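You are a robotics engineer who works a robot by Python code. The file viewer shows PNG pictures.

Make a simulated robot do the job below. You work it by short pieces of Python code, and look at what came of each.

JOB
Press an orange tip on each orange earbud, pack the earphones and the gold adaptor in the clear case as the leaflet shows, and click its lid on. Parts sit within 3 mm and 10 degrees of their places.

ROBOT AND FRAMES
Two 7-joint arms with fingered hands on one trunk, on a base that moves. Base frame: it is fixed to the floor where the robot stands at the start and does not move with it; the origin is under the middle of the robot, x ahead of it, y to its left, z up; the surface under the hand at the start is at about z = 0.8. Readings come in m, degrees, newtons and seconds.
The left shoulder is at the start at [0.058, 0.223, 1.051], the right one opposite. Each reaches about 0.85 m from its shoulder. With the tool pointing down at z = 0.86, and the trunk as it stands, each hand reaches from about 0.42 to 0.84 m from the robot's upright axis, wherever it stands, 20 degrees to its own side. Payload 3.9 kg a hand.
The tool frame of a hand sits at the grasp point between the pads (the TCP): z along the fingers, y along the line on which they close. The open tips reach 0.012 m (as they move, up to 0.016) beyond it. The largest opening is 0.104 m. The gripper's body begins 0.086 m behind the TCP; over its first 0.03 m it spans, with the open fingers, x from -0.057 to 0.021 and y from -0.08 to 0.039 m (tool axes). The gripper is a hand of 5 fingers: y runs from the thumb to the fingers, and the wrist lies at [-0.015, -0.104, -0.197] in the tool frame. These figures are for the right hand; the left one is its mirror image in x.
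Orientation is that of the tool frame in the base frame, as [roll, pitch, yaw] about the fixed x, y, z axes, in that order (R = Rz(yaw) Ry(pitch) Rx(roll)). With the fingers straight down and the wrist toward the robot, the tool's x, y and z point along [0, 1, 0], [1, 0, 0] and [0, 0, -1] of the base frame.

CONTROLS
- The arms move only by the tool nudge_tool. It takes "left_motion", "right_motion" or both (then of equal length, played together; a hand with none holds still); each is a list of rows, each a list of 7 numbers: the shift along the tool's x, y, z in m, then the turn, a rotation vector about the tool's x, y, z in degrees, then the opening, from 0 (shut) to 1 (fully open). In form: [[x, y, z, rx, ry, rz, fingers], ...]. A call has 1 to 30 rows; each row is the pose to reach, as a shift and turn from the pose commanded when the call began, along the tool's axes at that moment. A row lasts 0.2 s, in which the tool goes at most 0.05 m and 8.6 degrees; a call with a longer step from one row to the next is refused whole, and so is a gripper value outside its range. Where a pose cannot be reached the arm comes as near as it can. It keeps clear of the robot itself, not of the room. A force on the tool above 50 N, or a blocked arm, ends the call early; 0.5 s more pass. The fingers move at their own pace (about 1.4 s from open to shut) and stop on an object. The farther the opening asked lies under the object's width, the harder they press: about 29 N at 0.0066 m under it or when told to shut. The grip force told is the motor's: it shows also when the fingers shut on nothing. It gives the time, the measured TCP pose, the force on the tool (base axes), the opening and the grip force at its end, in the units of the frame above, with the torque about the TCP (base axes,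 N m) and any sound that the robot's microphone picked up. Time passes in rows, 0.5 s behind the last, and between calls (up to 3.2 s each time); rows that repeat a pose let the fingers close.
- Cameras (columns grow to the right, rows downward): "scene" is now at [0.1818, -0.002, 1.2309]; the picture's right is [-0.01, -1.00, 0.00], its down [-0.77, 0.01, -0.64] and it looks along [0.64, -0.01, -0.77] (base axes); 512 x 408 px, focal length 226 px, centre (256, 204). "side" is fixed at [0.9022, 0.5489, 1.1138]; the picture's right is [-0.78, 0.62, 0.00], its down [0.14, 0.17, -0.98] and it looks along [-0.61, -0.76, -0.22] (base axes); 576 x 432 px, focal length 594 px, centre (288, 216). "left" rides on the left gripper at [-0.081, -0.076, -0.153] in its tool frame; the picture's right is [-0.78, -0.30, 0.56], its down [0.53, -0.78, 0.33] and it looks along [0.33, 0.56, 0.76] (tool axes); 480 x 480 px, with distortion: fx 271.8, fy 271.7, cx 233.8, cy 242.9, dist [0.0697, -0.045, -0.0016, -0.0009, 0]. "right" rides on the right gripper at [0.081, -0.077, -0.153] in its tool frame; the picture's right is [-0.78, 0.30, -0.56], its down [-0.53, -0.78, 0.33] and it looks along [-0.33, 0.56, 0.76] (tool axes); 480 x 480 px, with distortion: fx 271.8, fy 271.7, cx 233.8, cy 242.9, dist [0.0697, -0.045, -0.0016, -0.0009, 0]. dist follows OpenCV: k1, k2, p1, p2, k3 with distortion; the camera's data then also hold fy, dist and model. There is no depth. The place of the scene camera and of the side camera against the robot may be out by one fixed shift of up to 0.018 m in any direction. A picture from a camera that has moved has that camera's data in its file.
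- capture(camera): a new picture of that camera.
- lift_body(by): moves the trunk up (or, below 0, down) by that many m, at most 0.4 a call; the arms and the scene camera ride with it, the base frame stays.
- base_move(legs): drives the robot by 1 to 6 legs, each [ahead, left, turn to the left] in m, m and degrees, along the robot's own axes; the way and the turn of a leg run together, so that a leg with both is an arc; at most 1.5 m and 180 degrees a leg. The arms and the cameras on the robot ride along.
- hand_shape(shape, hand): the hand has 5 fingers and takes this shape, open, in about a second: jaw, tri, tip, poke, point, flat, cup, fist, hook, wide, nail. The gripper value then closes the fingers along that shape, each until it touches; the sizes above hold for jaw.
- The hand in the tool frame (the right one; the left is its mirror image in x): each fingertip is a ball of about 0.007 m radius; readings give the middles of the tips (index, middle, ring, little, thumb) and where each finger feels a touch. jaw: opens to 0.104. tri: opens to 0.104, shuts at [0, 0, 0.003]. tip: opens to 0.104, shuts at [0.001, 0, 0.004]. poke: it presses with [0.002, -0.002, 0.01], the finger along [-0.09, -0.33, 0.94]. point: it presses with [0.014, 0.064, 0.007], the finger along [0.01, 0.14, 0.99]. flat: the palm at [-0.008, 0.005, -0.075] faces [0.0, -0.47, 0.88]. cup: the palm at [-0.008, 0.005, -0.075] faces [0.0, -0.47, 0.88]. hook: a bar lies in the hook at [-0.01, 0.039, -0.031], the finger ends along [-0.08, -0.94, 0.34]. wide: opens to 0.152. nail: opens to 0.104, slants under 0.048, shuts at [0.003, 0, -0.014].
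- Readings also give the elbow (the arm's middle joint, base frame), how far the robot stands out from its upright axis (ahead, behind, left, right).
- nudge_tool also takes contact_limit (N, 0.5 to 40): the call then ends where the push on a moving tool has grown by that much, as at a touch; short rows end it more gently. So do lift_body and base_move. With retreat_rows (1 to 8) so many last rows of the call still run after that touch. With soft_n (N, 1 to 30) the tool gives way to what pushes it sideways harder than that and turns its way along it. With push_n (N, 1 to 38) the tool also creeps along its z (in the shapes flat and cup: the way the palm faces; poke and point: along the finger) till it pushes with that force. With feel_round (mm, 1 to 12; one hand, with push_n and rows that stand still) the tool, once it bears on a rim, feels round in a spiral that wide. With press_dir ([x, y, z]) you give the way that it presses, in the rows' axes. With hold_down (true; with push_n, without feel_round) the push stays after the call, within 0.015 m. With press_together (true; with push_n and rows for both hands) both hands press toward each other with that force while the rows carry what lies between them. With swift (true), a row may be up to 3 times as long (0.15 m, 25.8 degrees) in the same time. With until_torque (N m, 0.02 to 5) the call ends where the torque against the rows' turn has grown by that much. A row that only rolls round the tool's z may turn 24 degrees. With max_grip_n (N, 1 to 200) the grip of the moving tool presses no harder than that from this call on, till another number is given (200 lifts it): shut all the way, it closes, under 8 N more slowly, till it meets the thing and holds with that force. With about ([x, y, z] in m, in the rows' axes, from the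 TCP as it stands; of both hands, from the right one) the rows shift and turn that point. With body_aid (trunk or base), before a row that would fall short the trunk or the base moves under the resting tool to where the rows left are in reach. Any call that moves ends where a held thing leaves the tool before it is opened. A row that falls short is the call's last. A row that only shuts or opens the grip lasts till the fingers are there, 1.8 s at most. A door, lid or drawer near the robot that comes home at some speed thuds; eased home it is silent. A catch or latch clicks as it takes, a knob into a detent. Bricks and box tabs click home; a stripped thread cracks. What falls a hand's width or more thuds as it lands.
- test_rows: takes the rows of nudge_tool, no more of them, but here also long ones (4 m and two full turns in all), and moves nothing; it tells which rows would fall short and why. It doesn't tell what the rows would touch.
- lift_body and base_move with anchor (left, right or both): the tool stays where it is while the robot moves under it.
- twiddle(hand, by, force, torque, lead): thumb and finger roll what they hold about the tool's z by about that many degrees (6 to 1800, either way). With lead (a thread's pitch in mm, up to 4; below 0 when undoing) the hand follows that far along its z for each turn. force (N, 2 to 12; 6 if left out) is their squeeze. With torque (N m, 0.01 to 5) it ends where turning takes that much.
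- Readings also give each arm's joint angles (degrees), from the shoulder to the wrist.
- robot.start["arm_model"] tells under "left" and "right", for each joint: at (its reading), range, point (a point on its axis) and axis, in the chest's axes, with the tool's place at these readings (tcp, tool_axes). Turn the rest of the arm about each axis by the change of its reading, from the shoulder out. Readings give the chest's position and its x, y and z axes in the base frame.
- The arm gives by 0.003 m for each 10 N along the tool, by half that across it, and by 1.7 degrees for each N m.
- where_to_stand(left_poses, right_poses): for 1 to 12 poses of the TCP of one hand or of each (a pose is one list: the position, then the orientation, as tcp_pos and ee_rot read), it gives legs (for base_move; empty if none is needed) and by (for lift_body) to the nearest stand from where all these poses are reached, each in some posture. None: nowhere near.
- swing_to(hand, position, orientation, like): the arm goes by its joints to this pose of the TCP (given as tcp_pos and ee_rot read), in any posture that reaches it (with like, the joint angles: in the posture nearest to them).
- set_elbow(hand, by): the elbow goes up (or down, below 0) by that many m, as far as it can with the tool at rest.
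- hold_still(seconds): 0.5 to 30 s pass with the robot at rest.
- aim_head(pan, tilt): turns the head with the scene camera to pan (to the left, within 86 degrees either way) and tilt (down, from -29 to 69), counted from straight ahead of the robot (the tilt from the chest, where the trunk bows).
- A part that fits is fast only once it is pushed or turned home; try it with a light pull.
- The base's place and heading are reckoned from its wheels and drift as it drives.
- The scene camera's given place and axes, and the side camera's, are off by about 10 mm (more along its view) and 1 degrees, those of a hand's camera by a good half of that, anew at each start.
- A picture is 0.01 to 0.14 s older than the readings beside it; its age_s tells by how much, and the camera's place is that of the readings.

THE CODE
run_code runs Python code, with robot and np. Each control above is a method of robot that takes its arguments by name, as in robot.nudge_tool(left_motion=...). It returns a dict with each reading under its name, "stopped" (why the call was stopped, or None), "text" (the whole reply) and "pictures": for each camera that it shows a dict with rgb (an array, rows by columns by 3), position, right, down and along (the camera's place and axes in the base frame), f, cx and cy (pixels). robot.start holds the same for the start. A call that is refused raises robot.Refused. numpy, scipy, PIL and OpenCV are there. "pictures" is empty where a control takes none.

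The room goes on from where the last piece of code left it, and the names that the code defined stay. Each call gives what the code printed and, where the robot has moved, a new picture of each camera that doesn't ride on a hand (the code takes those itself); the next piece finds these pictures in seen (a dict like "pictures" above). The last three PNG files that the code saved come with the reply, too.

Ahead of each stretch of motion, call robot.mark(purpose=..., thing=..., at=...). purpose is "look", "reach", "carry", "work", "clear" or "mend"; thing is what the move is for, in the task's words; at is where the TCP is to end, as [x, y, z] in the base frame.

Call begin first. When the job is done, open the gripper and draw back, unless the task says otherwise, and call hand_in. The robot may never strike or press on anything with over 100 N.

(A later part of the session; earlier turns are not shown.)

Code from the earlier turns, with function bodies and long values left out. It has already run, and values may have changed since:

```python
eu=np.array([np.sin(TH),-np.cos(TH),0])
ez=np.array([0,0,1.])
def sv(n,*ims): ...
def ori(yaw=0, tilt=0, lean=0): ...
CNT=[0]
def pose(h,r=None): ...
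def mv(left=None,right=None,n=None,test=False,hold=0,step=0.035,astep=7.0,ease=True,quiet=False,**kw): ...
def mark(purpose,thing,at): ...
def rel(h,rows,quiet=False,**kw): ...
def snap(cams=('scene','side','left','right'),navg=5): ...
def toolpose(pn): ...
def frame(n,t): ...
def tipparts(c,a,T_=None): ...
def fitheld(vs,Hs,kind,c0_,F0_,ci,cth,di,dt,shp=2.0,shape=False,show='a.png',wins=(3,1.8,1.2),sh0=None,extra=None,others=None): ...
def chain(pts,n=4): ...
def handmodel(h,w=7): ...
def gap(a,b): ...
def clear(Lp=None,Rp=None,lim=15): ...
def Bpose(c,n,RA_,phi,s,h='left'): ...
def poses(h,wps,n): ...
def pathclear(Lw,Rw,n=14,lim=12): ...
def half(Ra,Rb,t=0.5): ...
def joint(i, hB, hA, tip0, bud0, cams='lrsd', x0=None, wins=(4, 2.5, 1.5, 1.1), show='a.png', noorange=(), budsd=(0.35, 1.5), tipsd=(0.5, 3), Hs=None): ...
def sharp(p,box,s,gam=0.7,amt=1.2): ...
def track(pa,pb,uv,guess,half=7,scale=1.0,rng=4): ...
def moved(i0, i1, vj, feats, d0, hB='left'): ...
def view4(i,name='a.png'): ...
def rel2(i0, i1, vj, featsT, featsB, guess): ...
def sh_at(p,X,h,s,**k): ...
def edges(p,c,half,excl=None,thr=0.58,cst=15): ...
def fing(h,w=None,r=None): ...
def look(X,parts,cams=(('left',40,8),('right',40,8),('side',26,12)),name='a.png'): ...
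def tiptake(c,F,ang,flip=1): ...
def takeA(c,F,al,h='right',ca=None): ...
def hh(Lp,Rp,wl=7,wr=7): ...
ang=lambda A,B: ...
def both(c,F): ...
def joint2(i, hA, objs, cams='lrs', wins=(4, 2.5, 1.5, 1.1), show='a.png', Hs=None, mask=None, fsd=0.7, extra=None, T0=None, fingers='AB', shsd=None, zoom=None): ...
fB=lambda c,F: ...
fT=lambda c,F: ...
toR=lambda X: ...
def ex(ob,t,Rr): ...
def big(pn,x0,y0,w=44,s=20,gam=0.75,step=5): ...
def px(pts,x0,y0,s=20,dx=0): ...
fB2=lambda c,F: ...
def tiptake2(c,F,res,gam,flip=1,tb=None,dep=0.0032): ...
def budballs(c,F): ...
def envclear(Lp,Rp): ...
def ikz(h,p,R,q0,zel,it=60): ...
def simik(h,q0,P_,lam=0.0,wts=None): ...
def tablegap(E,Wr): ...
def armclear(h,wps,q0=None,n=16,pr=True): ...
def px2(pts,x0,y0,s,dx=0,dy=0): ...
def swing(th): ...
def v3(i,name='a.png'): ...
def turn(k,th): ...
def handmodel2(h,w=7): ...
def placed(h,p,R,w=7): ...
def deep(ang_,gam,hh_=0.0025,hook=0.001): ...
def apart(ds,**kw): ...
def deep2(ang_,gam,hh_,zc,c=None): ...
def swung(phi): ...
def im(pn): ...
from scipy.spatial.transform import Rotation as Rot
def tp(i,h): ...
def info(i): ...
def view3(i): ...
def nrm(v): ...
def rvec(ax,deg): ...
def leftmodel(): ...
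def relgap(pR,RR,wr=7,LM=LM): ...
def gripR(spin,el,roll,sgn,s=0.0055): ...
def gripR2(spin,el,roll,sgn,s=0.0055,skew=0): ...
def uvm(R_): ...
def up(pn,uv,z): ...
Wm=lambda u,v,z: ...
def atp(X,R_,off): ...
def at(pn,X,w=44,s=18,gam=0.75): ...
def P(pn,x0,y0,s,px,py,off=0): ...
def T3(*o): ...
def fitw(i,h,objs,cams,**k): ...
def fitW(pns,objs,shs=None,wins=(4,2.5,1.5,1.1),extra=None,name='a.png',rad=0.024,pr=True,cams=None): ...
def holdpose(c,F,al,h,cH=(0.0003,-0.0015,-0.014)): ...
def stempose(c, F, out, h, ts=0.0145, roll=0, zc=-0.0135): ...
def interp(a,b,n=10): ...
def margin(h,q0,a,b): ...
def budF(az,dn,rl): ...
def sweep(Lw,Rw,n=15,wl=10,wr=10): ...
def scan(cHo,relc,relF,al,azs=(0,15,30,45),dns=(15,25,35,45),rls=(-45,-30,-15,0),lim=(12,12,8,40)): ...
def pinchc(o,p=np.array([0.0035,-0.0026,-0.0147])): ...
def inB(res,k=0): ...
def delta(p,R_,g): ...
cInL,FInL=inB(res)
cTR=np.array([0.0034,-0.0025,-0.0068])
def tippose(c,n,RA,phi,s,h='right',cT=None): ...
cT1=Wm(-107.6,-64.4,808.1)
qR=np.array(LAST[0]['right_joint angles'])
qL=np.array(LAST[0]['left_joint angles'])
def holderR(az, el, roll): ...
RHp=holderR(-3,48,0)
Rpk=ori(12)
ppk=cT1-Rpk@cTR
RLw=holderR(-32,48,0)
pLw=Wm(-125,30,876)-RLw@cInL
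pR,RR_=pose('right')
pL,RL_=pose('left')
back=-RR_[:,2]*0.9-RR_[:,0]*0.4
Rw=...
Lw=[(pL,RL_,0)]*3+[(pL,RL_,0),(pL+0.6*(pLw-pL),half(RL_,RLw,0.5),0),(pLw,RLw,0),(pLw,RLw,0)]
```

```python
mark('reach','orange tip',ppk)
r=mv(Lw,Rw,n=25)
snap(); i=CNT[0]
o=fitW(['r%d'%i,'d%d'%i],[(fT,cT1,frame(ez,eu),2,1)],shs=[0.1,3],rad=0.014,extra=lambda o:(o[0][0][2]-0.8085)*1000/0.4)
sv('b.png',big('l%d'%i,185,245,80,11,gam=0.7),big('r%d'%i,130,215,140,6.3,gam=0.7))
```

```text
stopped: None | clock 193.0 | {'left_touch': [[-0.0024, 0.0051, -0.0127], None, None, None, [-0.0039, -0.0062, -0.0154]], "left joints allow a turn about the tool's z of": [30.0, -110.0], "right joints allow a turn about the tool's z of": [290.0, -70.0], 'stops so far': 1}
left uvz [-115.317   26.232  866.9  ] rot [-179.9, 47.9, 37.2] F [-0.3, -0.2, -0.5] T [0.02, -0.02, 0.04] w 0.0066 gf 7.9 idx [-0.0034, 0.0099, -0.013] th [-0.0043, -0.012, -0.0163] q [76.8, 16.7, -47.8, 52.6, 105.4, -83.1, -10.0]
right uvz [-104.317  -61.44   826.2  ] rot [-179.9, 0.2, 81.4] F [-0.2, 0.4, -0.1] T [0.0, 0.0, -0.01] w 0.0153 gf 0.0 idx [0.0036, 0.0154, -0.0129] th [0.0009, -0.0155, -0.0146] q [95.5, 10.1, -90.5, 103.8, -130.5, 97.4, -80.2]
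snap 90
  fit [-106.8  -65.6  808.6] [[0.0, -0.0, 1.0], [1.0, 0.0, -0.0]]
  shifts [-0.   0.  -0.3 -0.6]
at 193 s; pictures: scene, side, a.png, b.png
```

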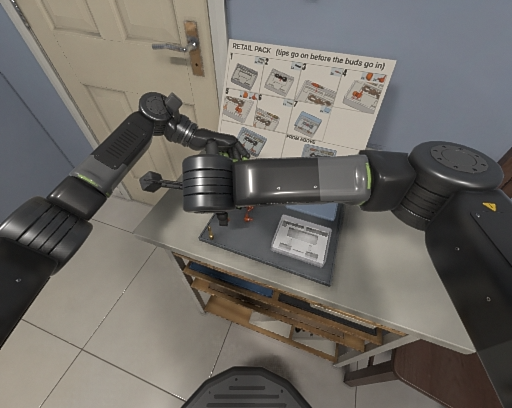

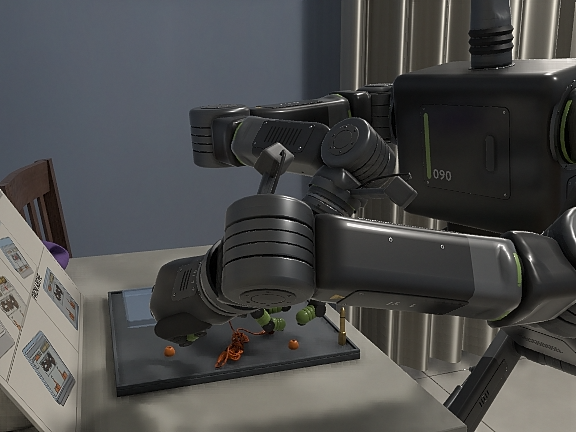

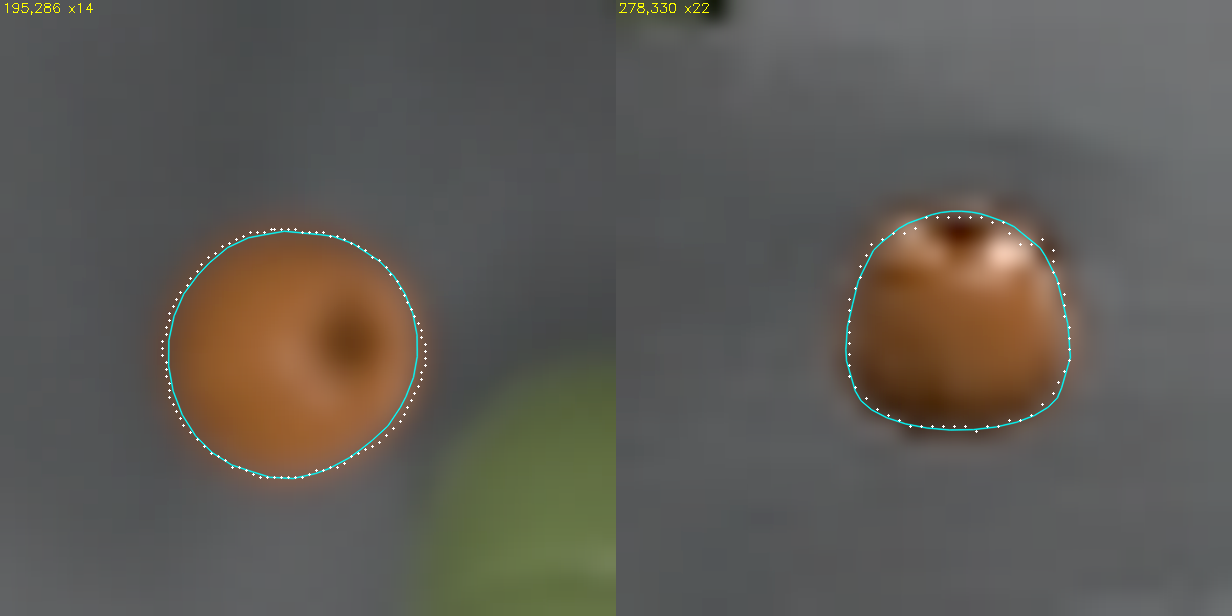

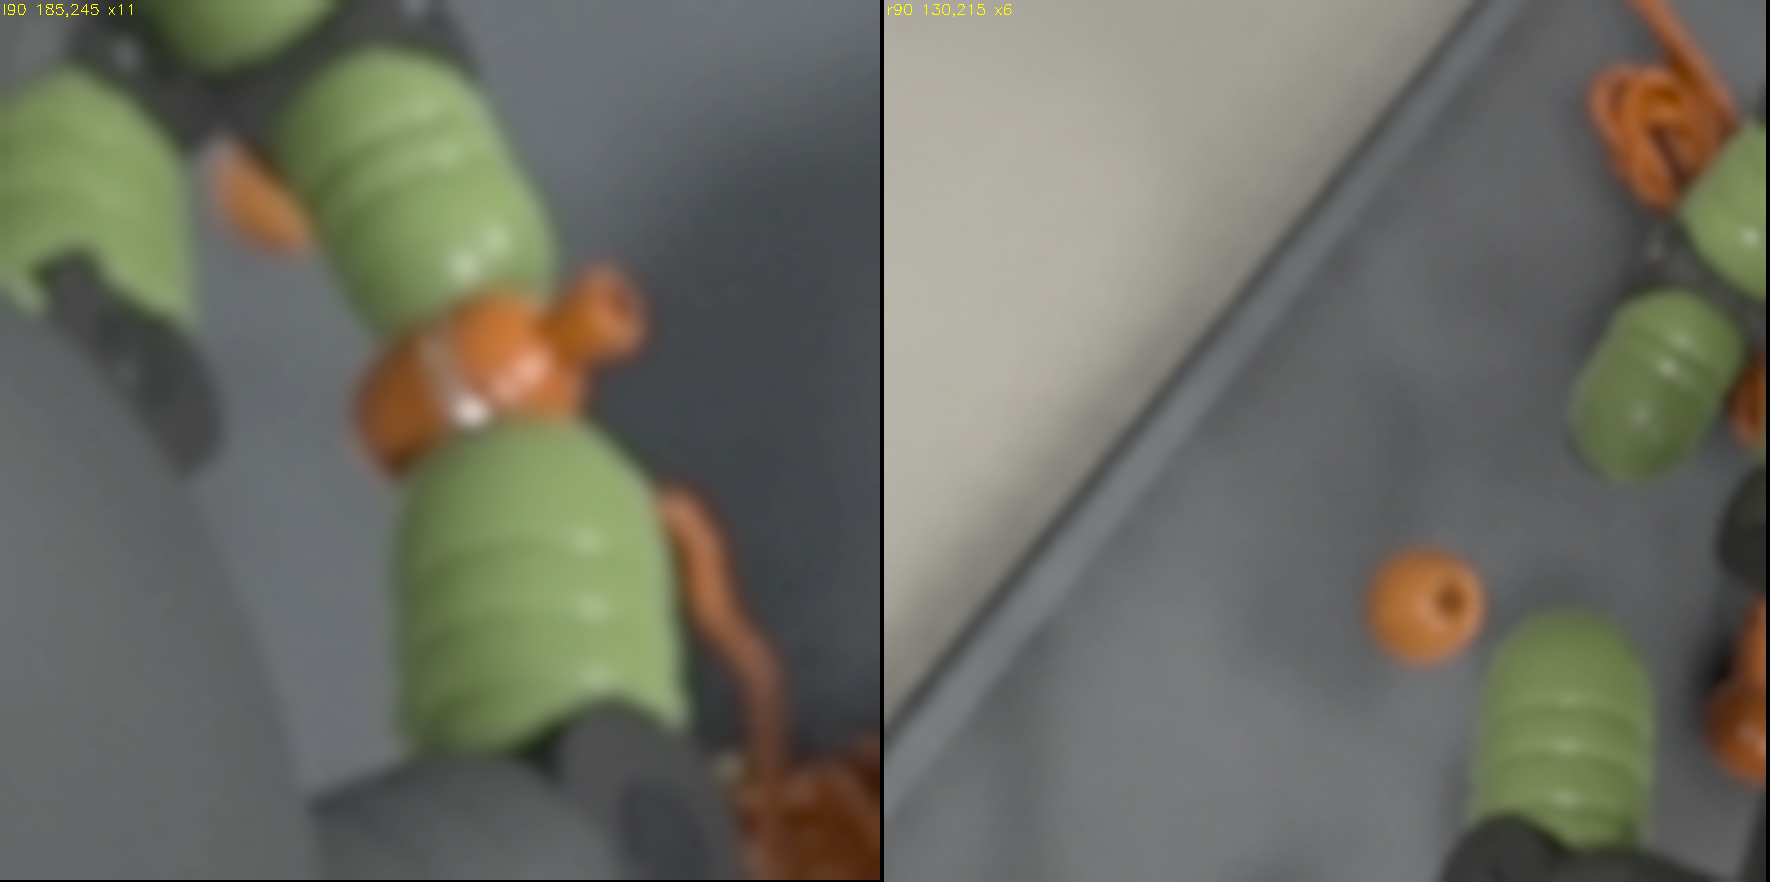

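```python
def nailpick(h,Xb,pn,g0,gN=5,off=None,lift=0.016):
    pc,Rc=toolpose(pn); sg=1 if h=='right' else -1
    off=np.array([0.003*sg,-0.0012,-0.0068]) if off is None else off
    d=Rc.T@(Xb-pc)-off; print('d',d*1000)
    dz=Rc.T@ez
    r=rel(h,[list(d*[1,1,0.4])+[0,0,0,g0],list(d+0.005*dz)+[0,0,0,g0]]) if False else None
    r=rel(h,[list(d+0.55*abs(d[2])*dz)+[0,0,0,g0],list(d+0.005*dz)+[0,0,0,g0],list(d+0.002*dz)+[0,0,0,g0],list(d-0.001*dz)+[0,0,0,g0],list(d-0.004*dz)+[0,0,0,g0]],contact_limit=2.2)
    return r
r=nailpick('right',o[0][0],'r90',0.14)
snap(); i=CNT[0]
sv('a.png',big('r%d'%i,185,250,80,11,gam=0.7),at('d%d'%i,cT1+0.01*ez,60,14))
```

```text
d [ 0.168 -1.714 25.775]
stopped: stopped in row 5 (right hand): the force on the tool changed by as much as was asked; the commanded pose now lies on the row's line, as far along as the tool got | clock 194.9 | {'left_touch': [[-0.0048, 0.005, -0.0129], None, None, None, [-0.0046, -0.0056, -0.0165]], 'right_touch': [[0.0075, 0.012, -0.0069], None, None, None, None], "right joints allow a turn about the tool's z of": [290.0, -70.0], 'stops so far': 1, 'stopped in row 5 (right hand)': "the force on the tool changed by as much as was asked; the commanded pose now lies on the row's line, as far along as the tool got"}
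right uvz [-105.134  -62.39   801.2  ] rot [-180.0, 0.1, 81.5] F [1.0, -0.8, 0.9] T [0.01, -0.04, 0.03] w 0.015 gf 0.0 idx [0.0027, 0.0152, -0.0145] th [0.0009, -0.0155, -0.0146] q [93.3, 9.9, -92.9, 103.3, -133.2, 95.5, -78.8]
snap 91
at 195 s; pictures: scene, side, a.png
```

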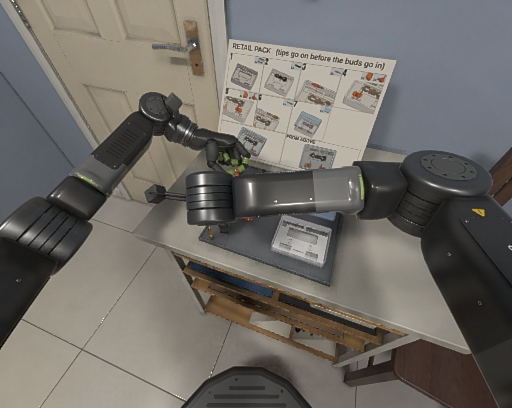

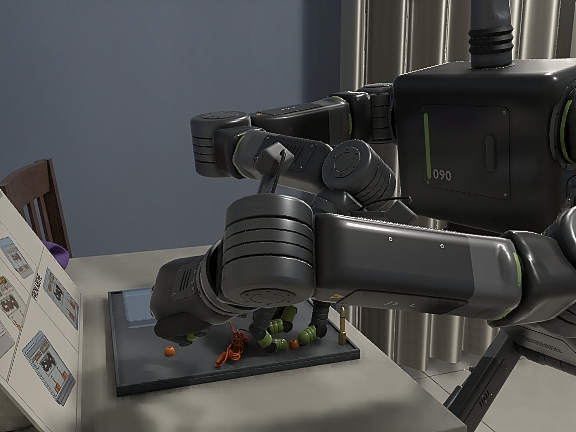

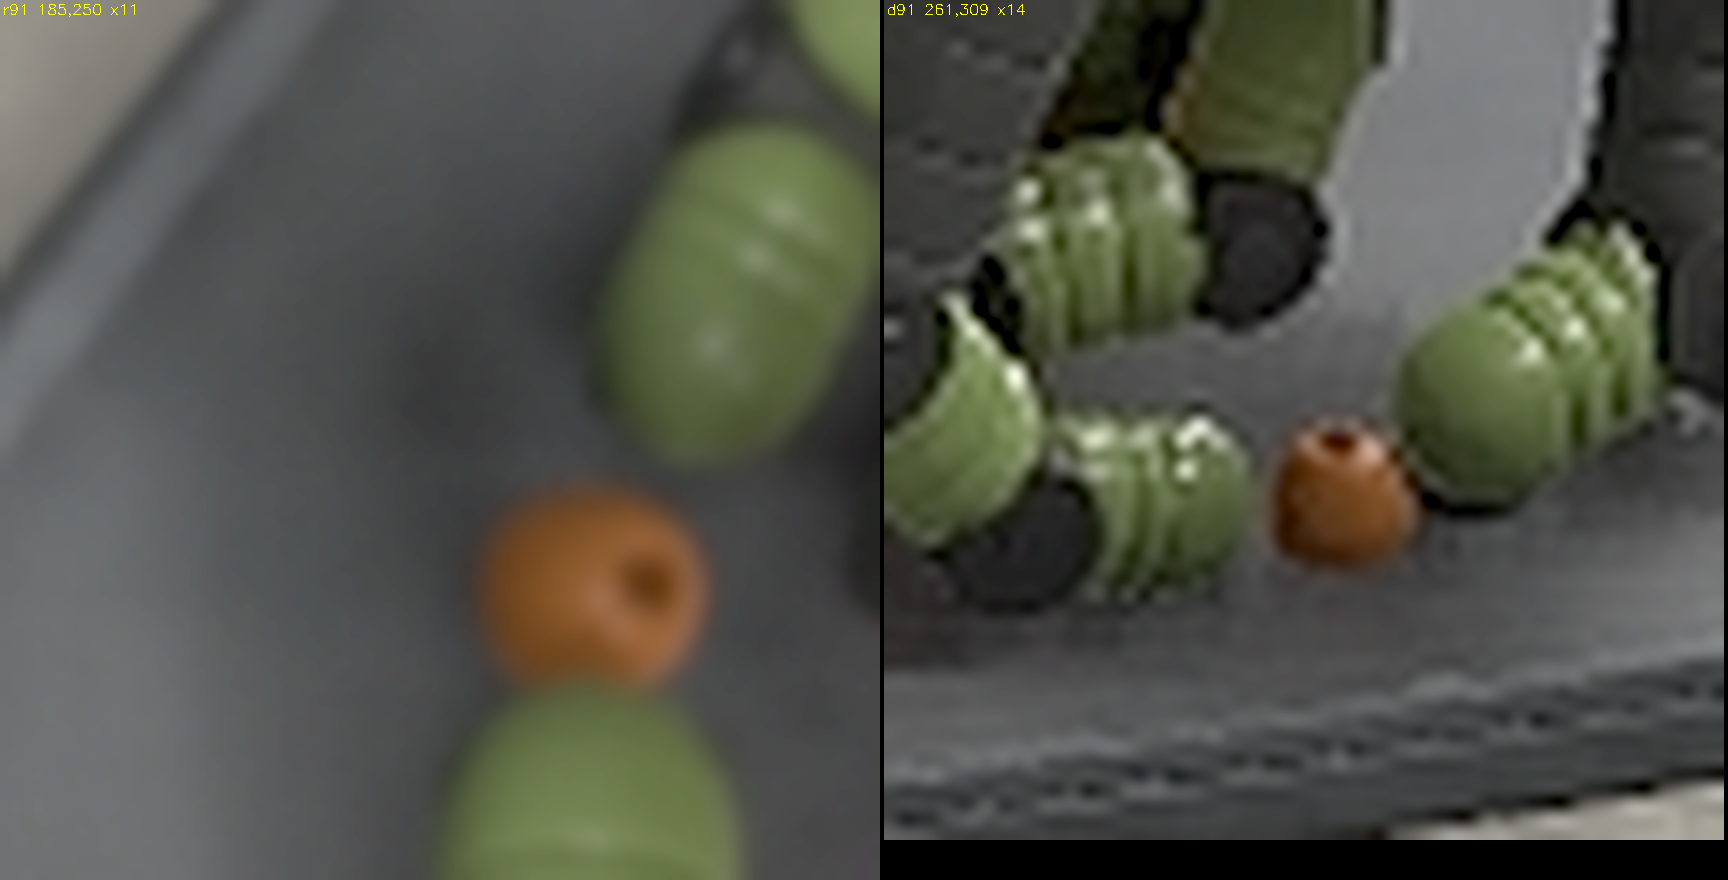

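```python
r=rel('right',[[0,0,0,0,0,0,0]]*3,max_grip_n=6,push_n=3)
r=rel('right',[[0,0,-0.004,0,0,0,0],[0,0,-0.012,0,0,0,0],[0,0,-0.02,0,0,0,0]])
snap(); i=CNT[0]
pc,Rc=toolpose('r%d'%i)
res=joint2(i,'right',[[fT,cTR,frame(np.array([0,0,-1.]),np.array([1.,0,0])),1.5,6]],cams='rd',fingers='A')
sv('b.png',big('r%d'%i,185,250,80,11,gam=0.7),at('d%d'%i,pc+0.01*ez,60,14))
```

```text
stopped: None | clock 197.0 | {'left_mean force': [-0.23, 0.0, -0.35], 'left_touch': [[-0.0044, 0.0053, -0.0125], None, None, None, [-0.0043, -0.0067, -0.0163]], 'right_mean force': [0.51, -0.21, 3.67], 'right_touch': [[0.0063, 0.0064, -0.0088], None, None, None, [0.0048, -0.0068, -0.0102]], "right joints allow a turn about the tool's z of": [290.0, -70.0], 'stops so far': 1}
right uvz [-104.853  -62.284  800.9  ] rot [179.8, 0.2, 81.5] F [-0.2, -0.5, 4.0] T [0.04, -0.01, -0.01] w 0.0069 gf 5.9 idx [0.0046, 0.0088, -0.0138] th [0.0032, -0.0133, -0.0163] q [93.3, 9.9, -93.0, 103.4, -133.3, 95.5, -78.7]
stopped: None | clock 198.1 | {'left_touch': [[-0.004, 0.0043, -0.0137], None, None, None, [-0.0049, -0.0074, -0.015]], 'right_touch': [[0.0049, 0.0047, -0.0109], None, None, None, [0.004, -0.0072, -0.0106]], "right joints allow a turn about the tool's z of": [290.0, -70.0], 'stops so far': 1}
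right uvz [-104.136  -63.616  819.6  ] rot [179.9, 0.3, 81.6] F [-0.3, -0.2, 0.2] T [-0.04, 0.0, 0.02] w 0.0068 gf 2.7 idx [0.0024, 0.0089, -0.0131] th [0.0032, -0.0133, -0.0163] q [95.1, 9.9, -91.4, 103.9, -131.1, 96.9, -79.4]
snap 92
dt [0. 0. 0.] A fingers [[2.3, 9.9, -13.5], [2.7, -12.7, -17.1]] B fingers [[-4.5, 9.4, -14.0], [-4.5, -11.7, -15.6]] shifts [-0.3  0.3 -0.5 -0.2]
  in right [ 3.8 -1.1 -6.3] [-0.083 -0.02  -0.996] [ 1.   -0.   -0.08] | in left [ -5.7 -74.7  69. ] [-0.785  0.039 -0.618] [ 0.42 -0.7  -0.58]
at 198 s; pictures: scene, side, a.png, b.png
```

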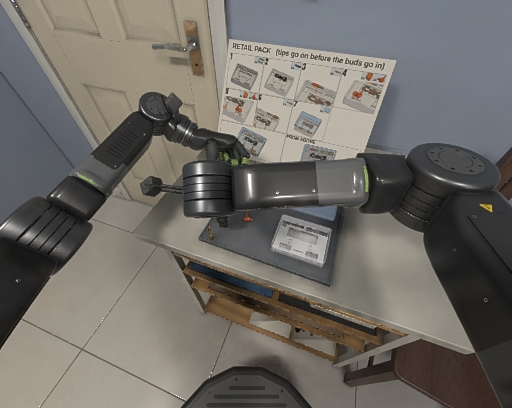

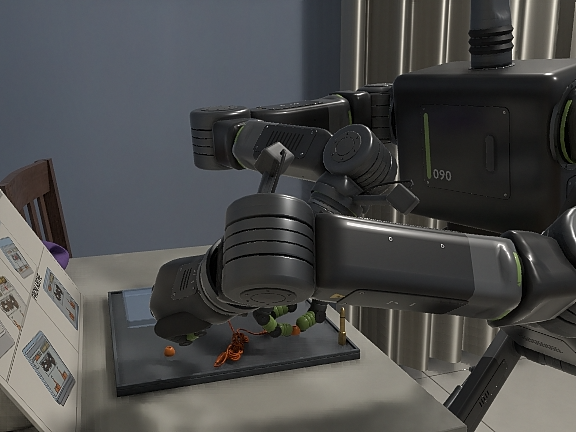

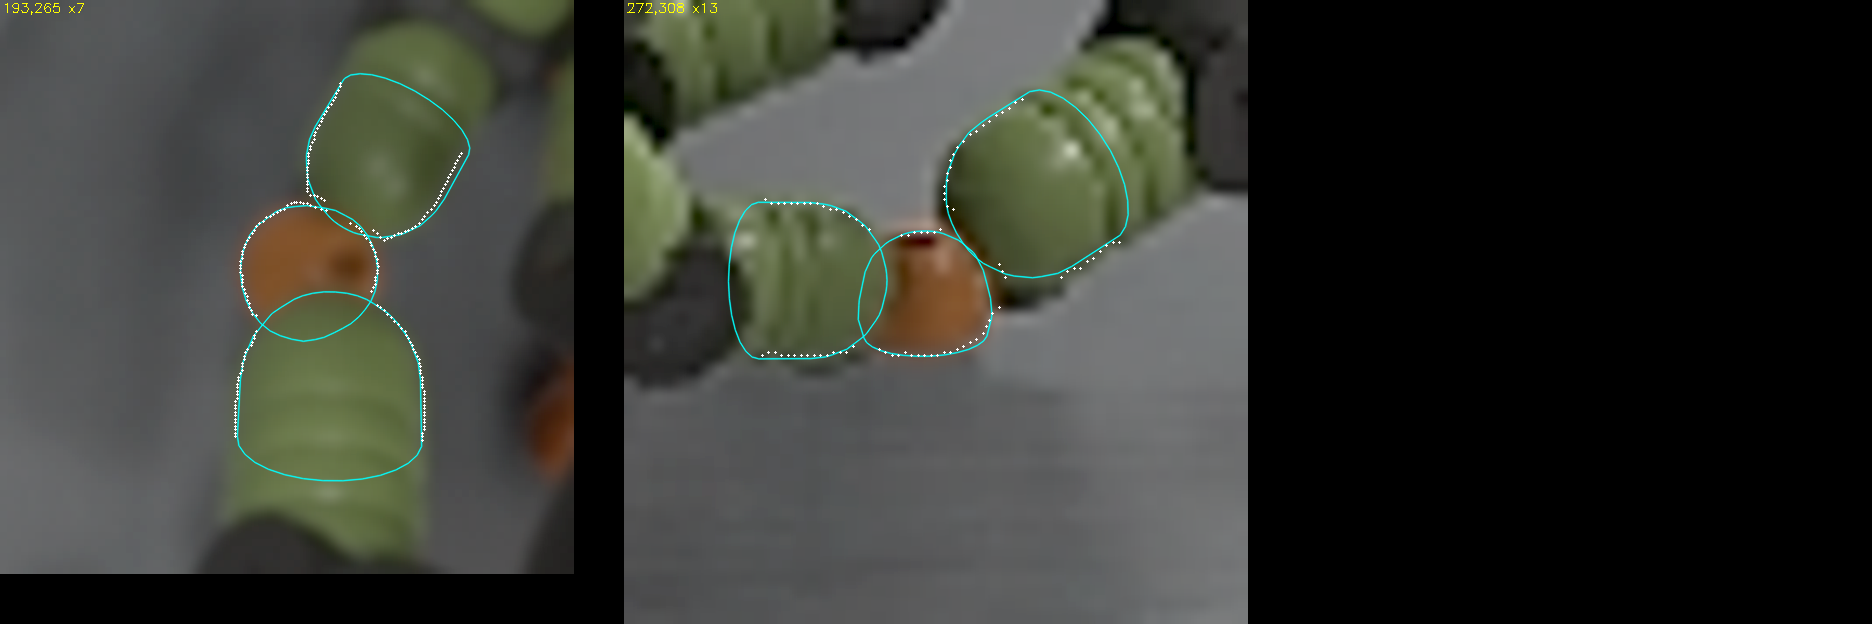

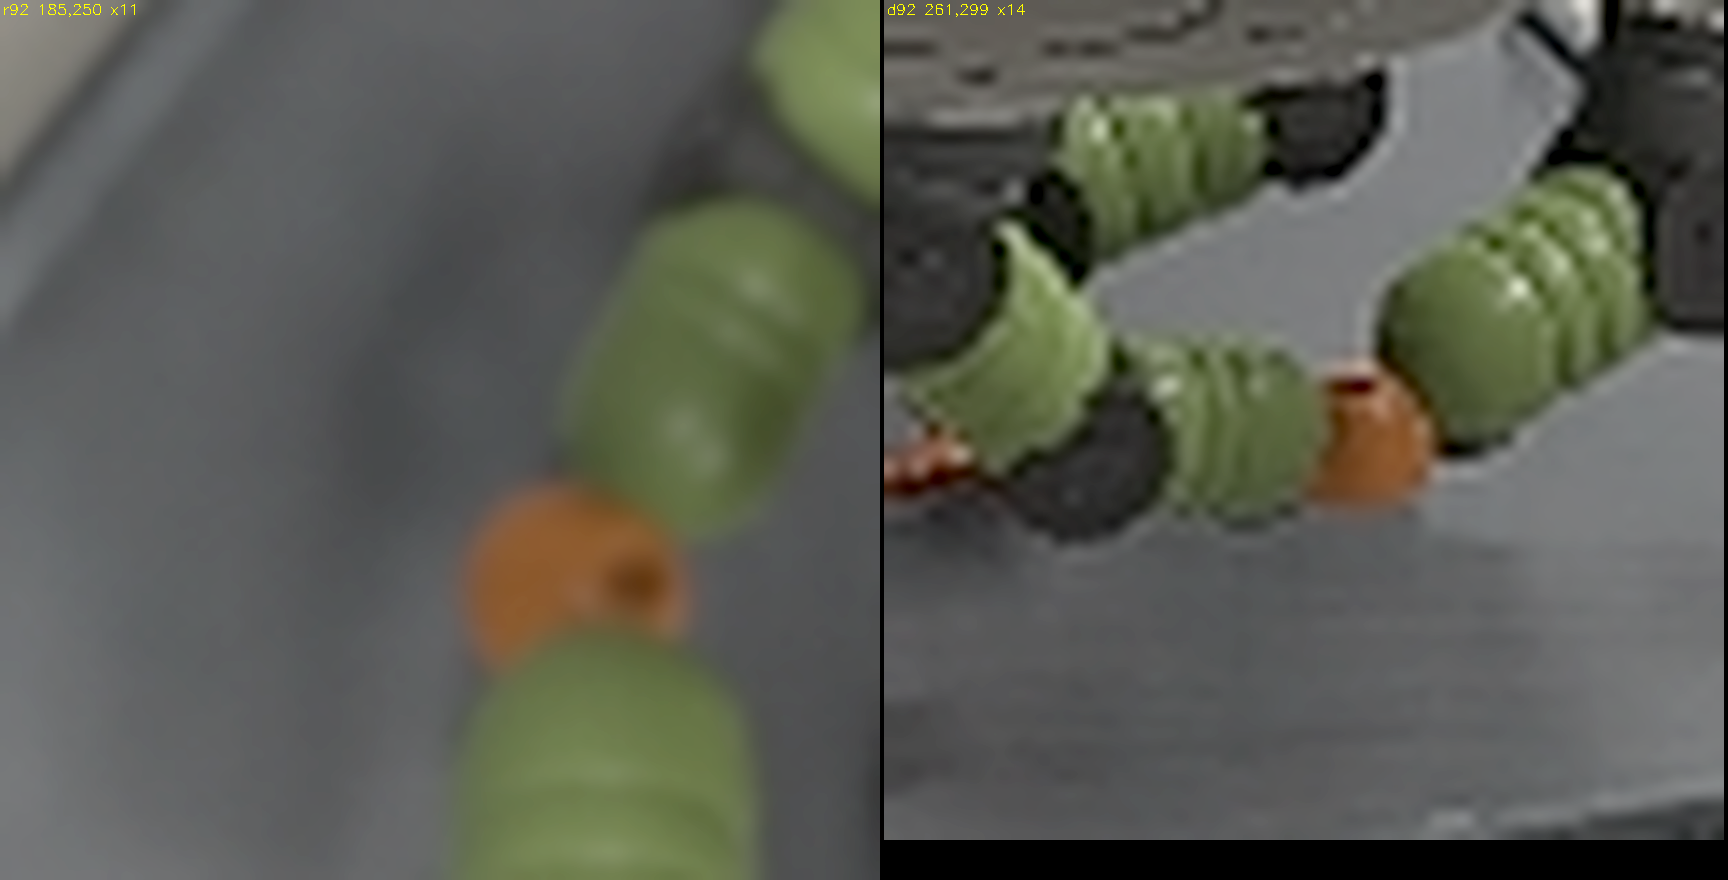

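```python
ot=[x for x in res['ob'][0] if not callable(x)]; cTip,FTip=ot
res=joint2(92,'left',[[fB2,cInL,FInL,1.5,8]],cams='l',fingers='A')
ob=[x for x in res['ob'][0] if not callable(x)]; cInL,FInL=ob
print(cInL*1000,FInL.T)
def tippose2(c,n,RA,phi,s,cT,aT):
    p,R_=tippose(c,n,RA,phi,s,cT=cT)
    # turn the hand so that the tip's own axis lies along n
    a=R_@aT; ax=np.cross(a,n); Q=Rot.from_rotvec(ax/np.linalg.norm(ax)*np.arcsin(np.linalg.norm(ax))).as_matrix()
    R_=Q@R_; return c+s*n-R_@cT,R_
cP=Wm(-105,5,874); RHp=holderR(-8,48,0); pHp=cP-RHp@cInL
nP=RHp@FInL[:,0]
pT,RT=tippose2(cP,nP,RHp,180,0.028,cTip,FTip[:,0])
pR,RR_=pose('right'); pL,RL_=pose('left')
Rw=[(pR+0.03*ez+0.025*eu,half(RR_,RT,0.15),0),(Wm(-55,-40,895),half(RR_,RT,0.6),0),(pT+0.015*nP,half(RR_,RT,0.92),0),(pT,RT,0)]
Lw=[(pL,RL_,0),(pL+0.3*(pHp-pL),half(RL_,RHp,0.3),0),(pHp,RHp,0),(pHp,RHp,0)]
print(uvm(RT),ang(RR_,RT))
armclear('right',Rw); armclear('left',Lw); sweep(Lw,Rw,n=20,wl=7,wr=7)
p9,R9=tippose2(cP,nP,RHp,180,0.009,cTip,FTip[:,0]); print(hh((pHp,RHp),(p9,R9),6,7))
```

```text
dt [0. 0. 0.] A fingers [[-4.0, 9.3, -14.0], [-5.0, -12.6, -14.8]] B fingers [[2.4, 8.9, -13.1], [3.2, -13.3, -16.3]] shifts [-0.2 -0.3]
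  in left [ -0.8  -1.2 -12.8] [-0.984 -0.056 -0.169] [-0.18  0.16  0.97] | in right [ -2.5  96.2 -57.5] [-0.348 -0.414 -0.841] [-0.71 -0.47  0.53]
[ -0.834  -1.156 -12.8  ] [[-0.984 -0.056 -0.169]
 [-0.176  0.162  0.971]
 [-0.027  0.985 -0.169]]
[[-0.22 -0.97 -0.11]
 [-0.85  0.13  0.52]
 [-0.49  0.21 -0.85]] 73.29164240653756
right forearm-table min 158 (row 15) end 158 | margin min 18 end 26 | elbow z end 1.056 [ 101.   41. -100.  109. -137.   18. -138.]
left forearm-table min 90 (row 7) end 94 | margin min 32 end 53 | elbow z end 0.901 [ 66.  31. -49.  88.  90. -59.  26.]
hands [24, 25, 27, 30, 30, 30, 33, 36, 40, 44, 49, 49, 44, 40, 38, 35, 34, 32, 24, 18] Lthumb-Rinail
env [23, 31, 39, 46, 46, 45, 45, 45, 45, 45, 45, 45, 44, 44, 44, 44, 44, 44, 44, 44]
[(np.float64(2.6), 'Lthumb-Rinail'), (np.float64(3.9), 'Lindex-Rinail'), (np.float64(4.3), 'Lthumb-Rindex')]
at 198 s; pictures: a.png
```

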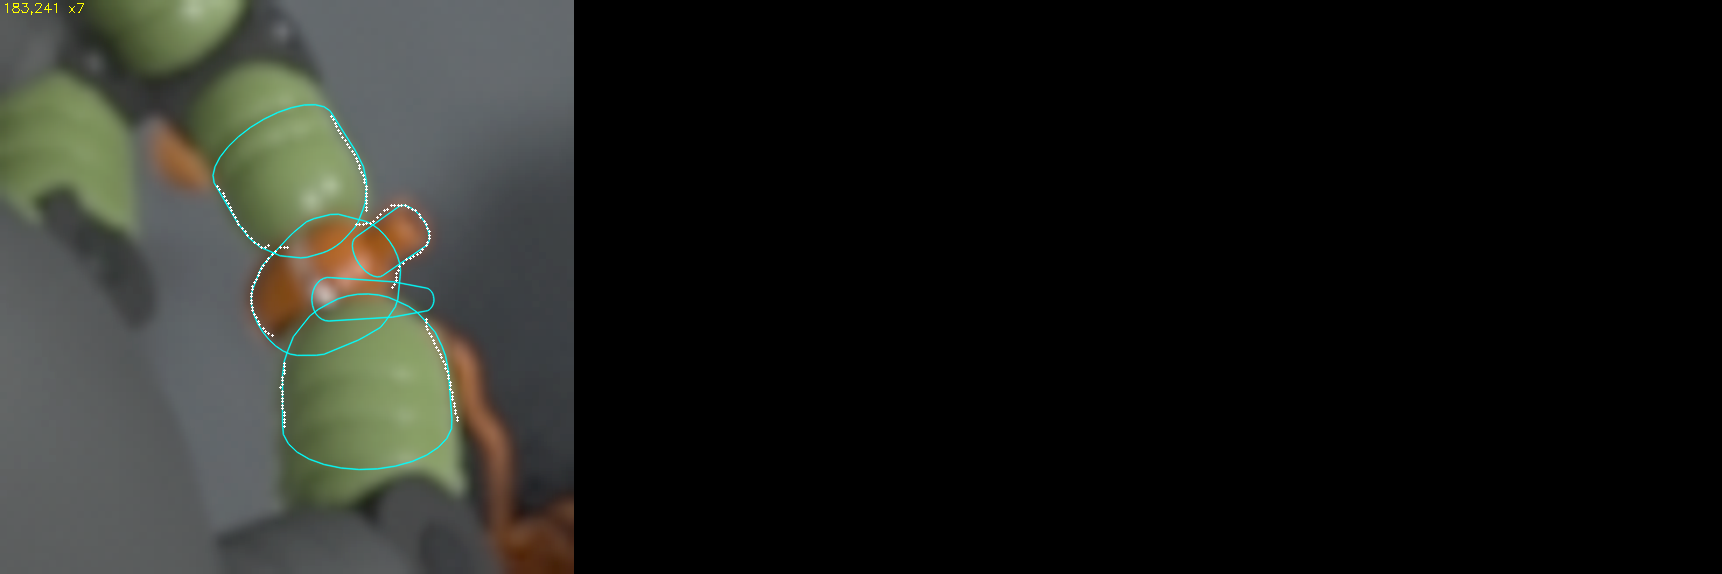

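```python
mark('carry','orange tip',p9)
r=mv(Lw,Rw,n=16)
snap(navg=8); i=CNT[0]
pl,Rl=toolpose('l%d'%i); pr_,Rr=toolpose('r%d'%i)
ctL=Rl.T@(pr_+Rr@cTip-pl); FtL=Rl.T@Rr@FTip
res=joint2(i,'left',[[fB2,cInL,FInL,1.5,8],[fT,ctL,FtL,2.5,5]],cams='lr')
sv('b.png',big('l%d'%i,195,225,100,9,gam=0.7),big('r%d'%i,165,245,100,9,gam=0.7))
```

```text
stopped: None | clock 201.7 | {'left_touch': [[-0.0027, 0.0047, -0.013], None, None, None, [-0.0032, -0.0067, -0.0147]], 'right_touch': [[0.0044, 0.0043, -0.0106], None, None, None, [0.0041, -0.0071, -0.0108]], "left joints allow a turn about the tool's z of": [90.0, -140.0], "right joints allow a turn about the tool's z of": [360.0, -80.0], 'stops so far': 1}
left uvz [-96.302   4.767 865.   ] rot [179.9, 48.0, 61.4] F [0.2, 0.1, 0.0] T [-0.01, -0.02, -0.04] w 0.0057 gf 8.1 idx [-0.0038, 0.008, -0.0127] th [-0.0025, -0.0116, -0.0154] q [65.1, 30.7, -48.2, 88.5, 89.5, -59.3, 26.2]
right uvz [-93.571   7.724 893.7  ] rot [148.6, 6.3, 146.2] F [0.3, 0.0, 0.9] T [-0.02, 0.01, 0.02] w 0.0067 gf 2.6 idx [0.0024, 0.0089, -0.0131] th [0.0032, -0.0133, -0.0163] q [100.5, 41.4, -99.1, 109.6, -137.5, 19.2, -137.7]
snap 93
dt [1.48 0.13 1.78] A fingers [[-3.4, 9.2, -13.3], [-2.6, -12.6, -14.7]] B fingers [[2.1, 8.2, -13.4], [2.5, -12.6, -16.5]] shifts [ 0.1 -0.  -0.3 -0. ]
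  in left [  0.5  -0.5 -12.5] [-0.98  -0.126 -0.155] [-0.15 -0.01  0.99] | in right [ 6.2  0.8 21.7] [-0.016 -0.033 -0.999] [-0.   -1.    0.03]
  in left [-28.2  -3.  -16.6] [-0.976 -0.129 -0.175] [ 0.13 -0.99  0.01] | in right [ 4.6 -0.5 -7.3] [-0.013 -0.013 -1.   ] [ 1.    0.   -0.01]
at 202 s; pictures: scene, side, a.png, b.png
```

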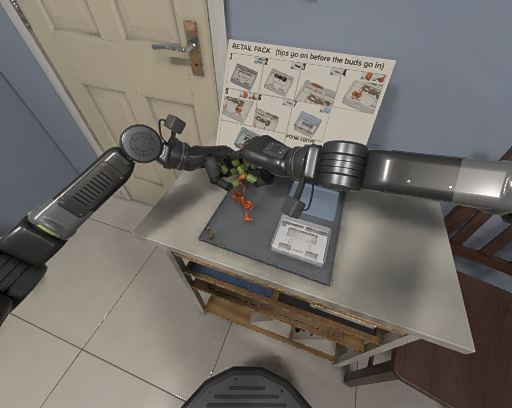

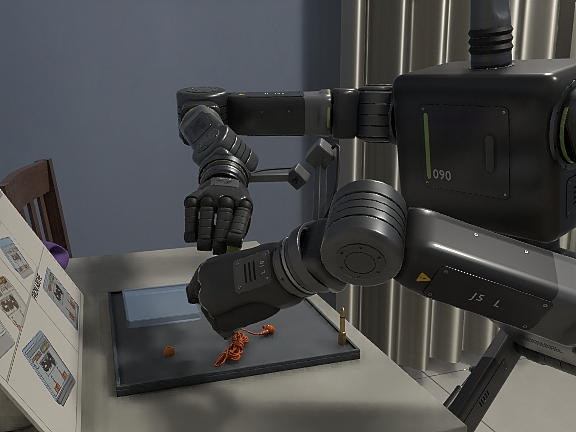

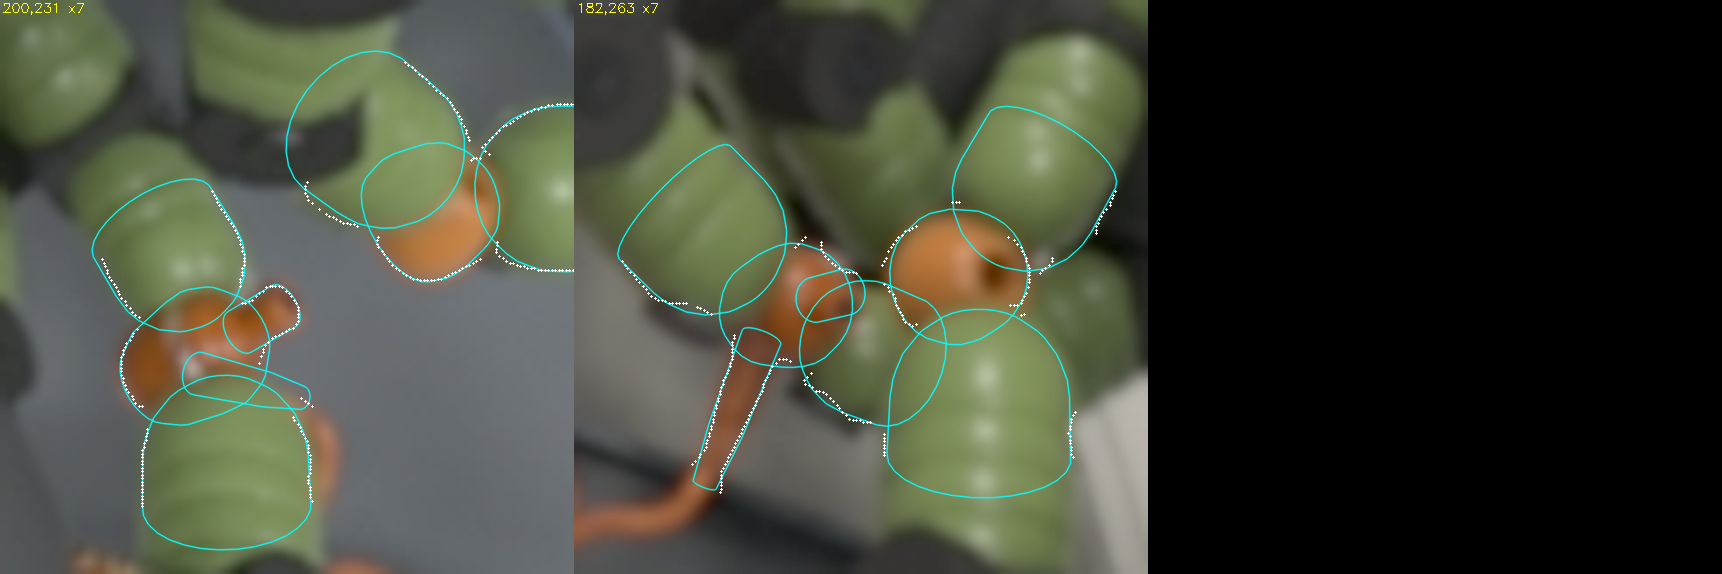

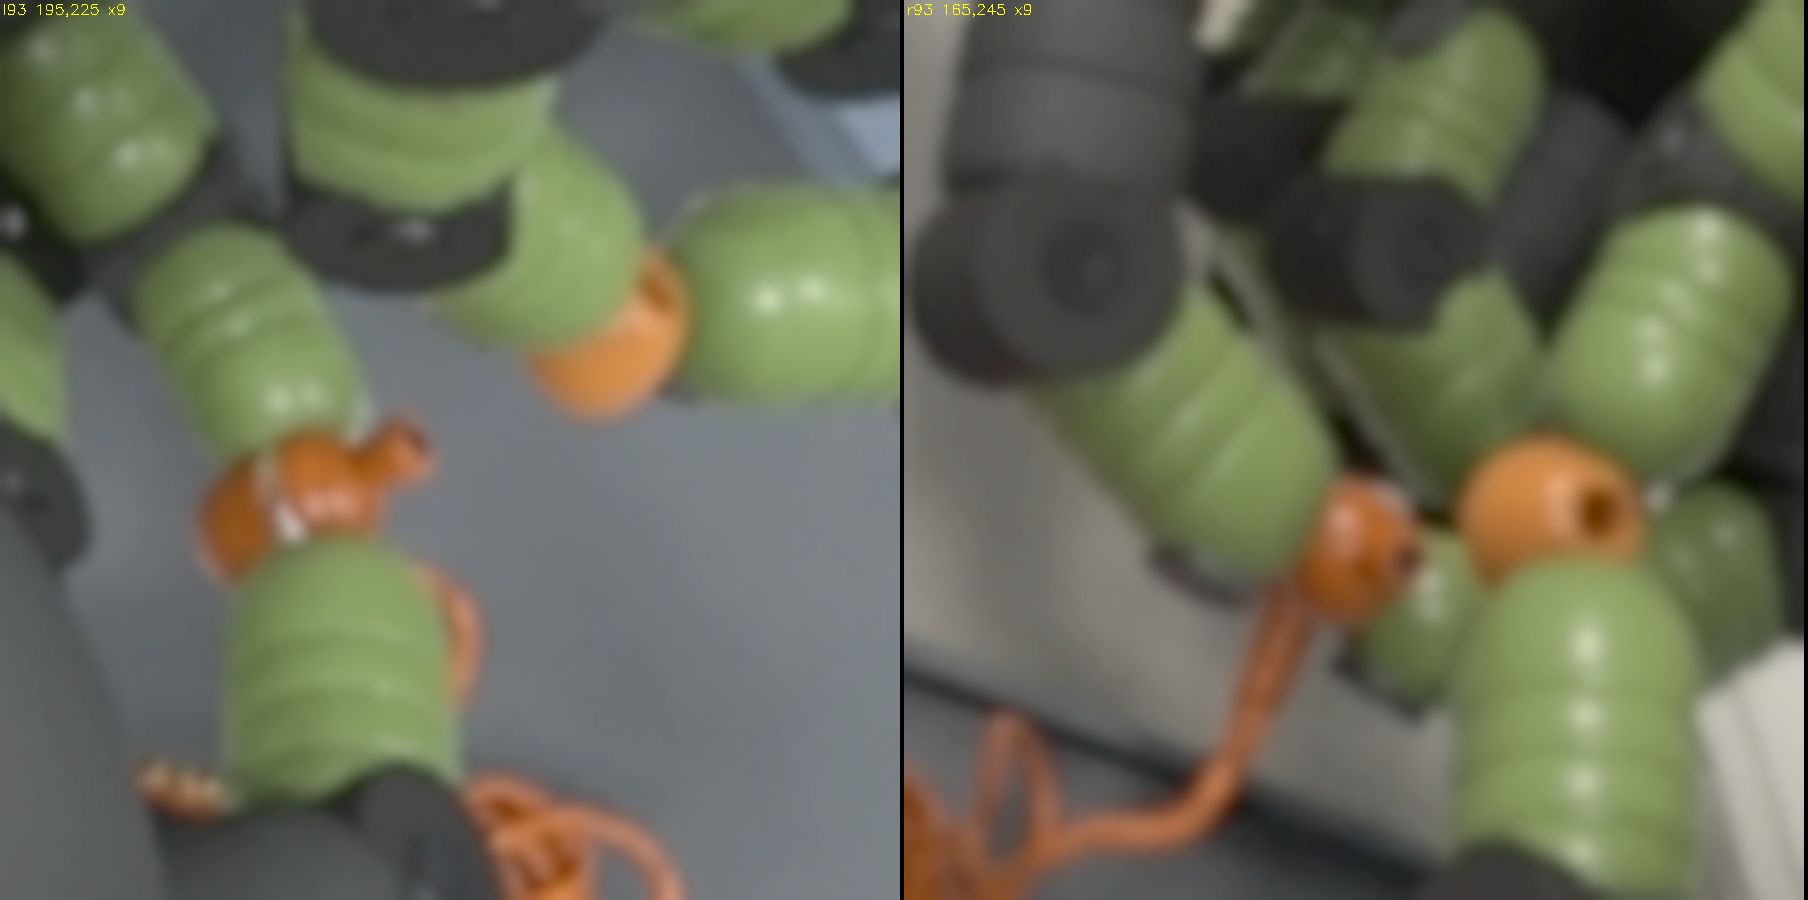

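```python
r=rel('left',[[0,0,0,0,0,0,0]]*2,max_grip_n=17)
d=np.array([0.0012,0.0007,0.0115])
mark('work','orange tip',p9)
r=rel('right',[list(d*[1,1,0.6])+[0,0,0,0],list(d)+[0,0,0,0],list(d)+[0,0,0,0]])
snap(navg=8); i=CNT[0]
obs=[[x for x in o_ if not callable(x)] for o_ in res['ob']]
ctL=obs[1][0]+res['R']@d
res=joint2(i,'left',[[fB2,obs[0][0],obs[0][1],1.2,5],[fT,ctL,obs[1][1],1.5,4]],cams='lr')
def align(res):
    cb,Fb=inB(res,0); ct,Ft=inB(res,1); e=cb+0.0142*Fb[:,0]; a=Ft[:,0]
    k=(e-ct)@a; lat=e-ct-k*a
    print('nozzle end depth in tip %.1f lateral'%(k*1000),(lat*1000).round(2),'angle',np.degrees(np.cross(a,Fb[:,0])).round(1)); return k,lat
align(res)
sv('b.png',big('l%d'%i,210,245,70,13,gam=0.7),big('r%d'%i,195,270,70,13,gam=0.7))
```

```text
stopped: None | clock 202.4 | {'left_mean force': [-0.22, 0.13, -0.02], 'left_touch': [[-0.0021, 0.005, -0.0146], None, None, None, [-0.0035, -0.0058, -0.0162]], 'right_mean force': [-0.15, 0.02, -0.38], 'right_touch': [[0.0045, 0.0039, -0.0107], None, None, None, [0.0041, -0.0073, -0.0107]], "left joints allow a turn about the tool's z of": [90.0, -140.0], 'stops so far': 1}
left uvz [-96.208   4.803 865.1  ] rot [179.9, 48.0, 61.3] F [-0.4, -1.0, 0.1] T [-0.04, 0.01, -0.02] w 0.0054 gf 17.1 idx [-0.0038, 0.008, -0.0127] th [-0.002, -0.0105, -0.0164] q [65.1, 30.6, -48.2, 88.5, 89.5, -59.3, 26.2]
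stopped: None | clock 203.1 | {'left_touch': [[-0.0035, 0.0049, -0.0143], None, None, None, [-0.0024, -0.0058, -0.0159]], 'right_touch': [[0.0048, 0.0038, -0.0111], None, None, None, [0.0032, -0.0076, -0.0108]], "right joints allow a turn about the tool's z of": [360.0, -80.0], 'stops so far': 1}
right uvz [-100.479    8.748  883.2  ] rot [148.6, 6.2, 146.2] F [0.1, -0.1, 0.5] T [-0.01, 0.03, 0.0] w 0.0067 gf 3.3 idx [0.0024, 0.0089, -0.0131] th [0.0032, -0.0133, -0.0163] q [98.6, 40.1, -98.4, 108.3, -139.1, 19.3, -137.4]
snap 94
dt [1.41 0.13 1.7 ] A fingers [[-3.9, 8.2, -12.9], [-3.6, -11.2, -16.0]] B fingers [[2.9, 8.6, -13.4], [2.6, -12.4, -16.1]] shifts [ 0.   0.  -0.1  0.1]
  in left [ -0.2  -0.3 -13.5] [-0.986 -0.109 -0.125] [-0.11 -0.14  0.98] | in right [4.  0.2 9.8] [-0.031 -0.063 -0.998] [ 0.13 -0.99  0.06]
  in left [-16.9  -3.2 -15.9] [-0.967 -0.174 -0.184] [ 0.17 -0.98  0.01] | in right [ 4.5 -0.6 -7.3] [ 0.035 -0.003 -0.999] [1.   0.   0.03]
nozzle end depth in tip -3.0 lateral [-0.79 -0.11 -0.03] angle [-3.4  3.8 -0.1]
at 203 s; pictures: scene, side, a.png, b.png
```

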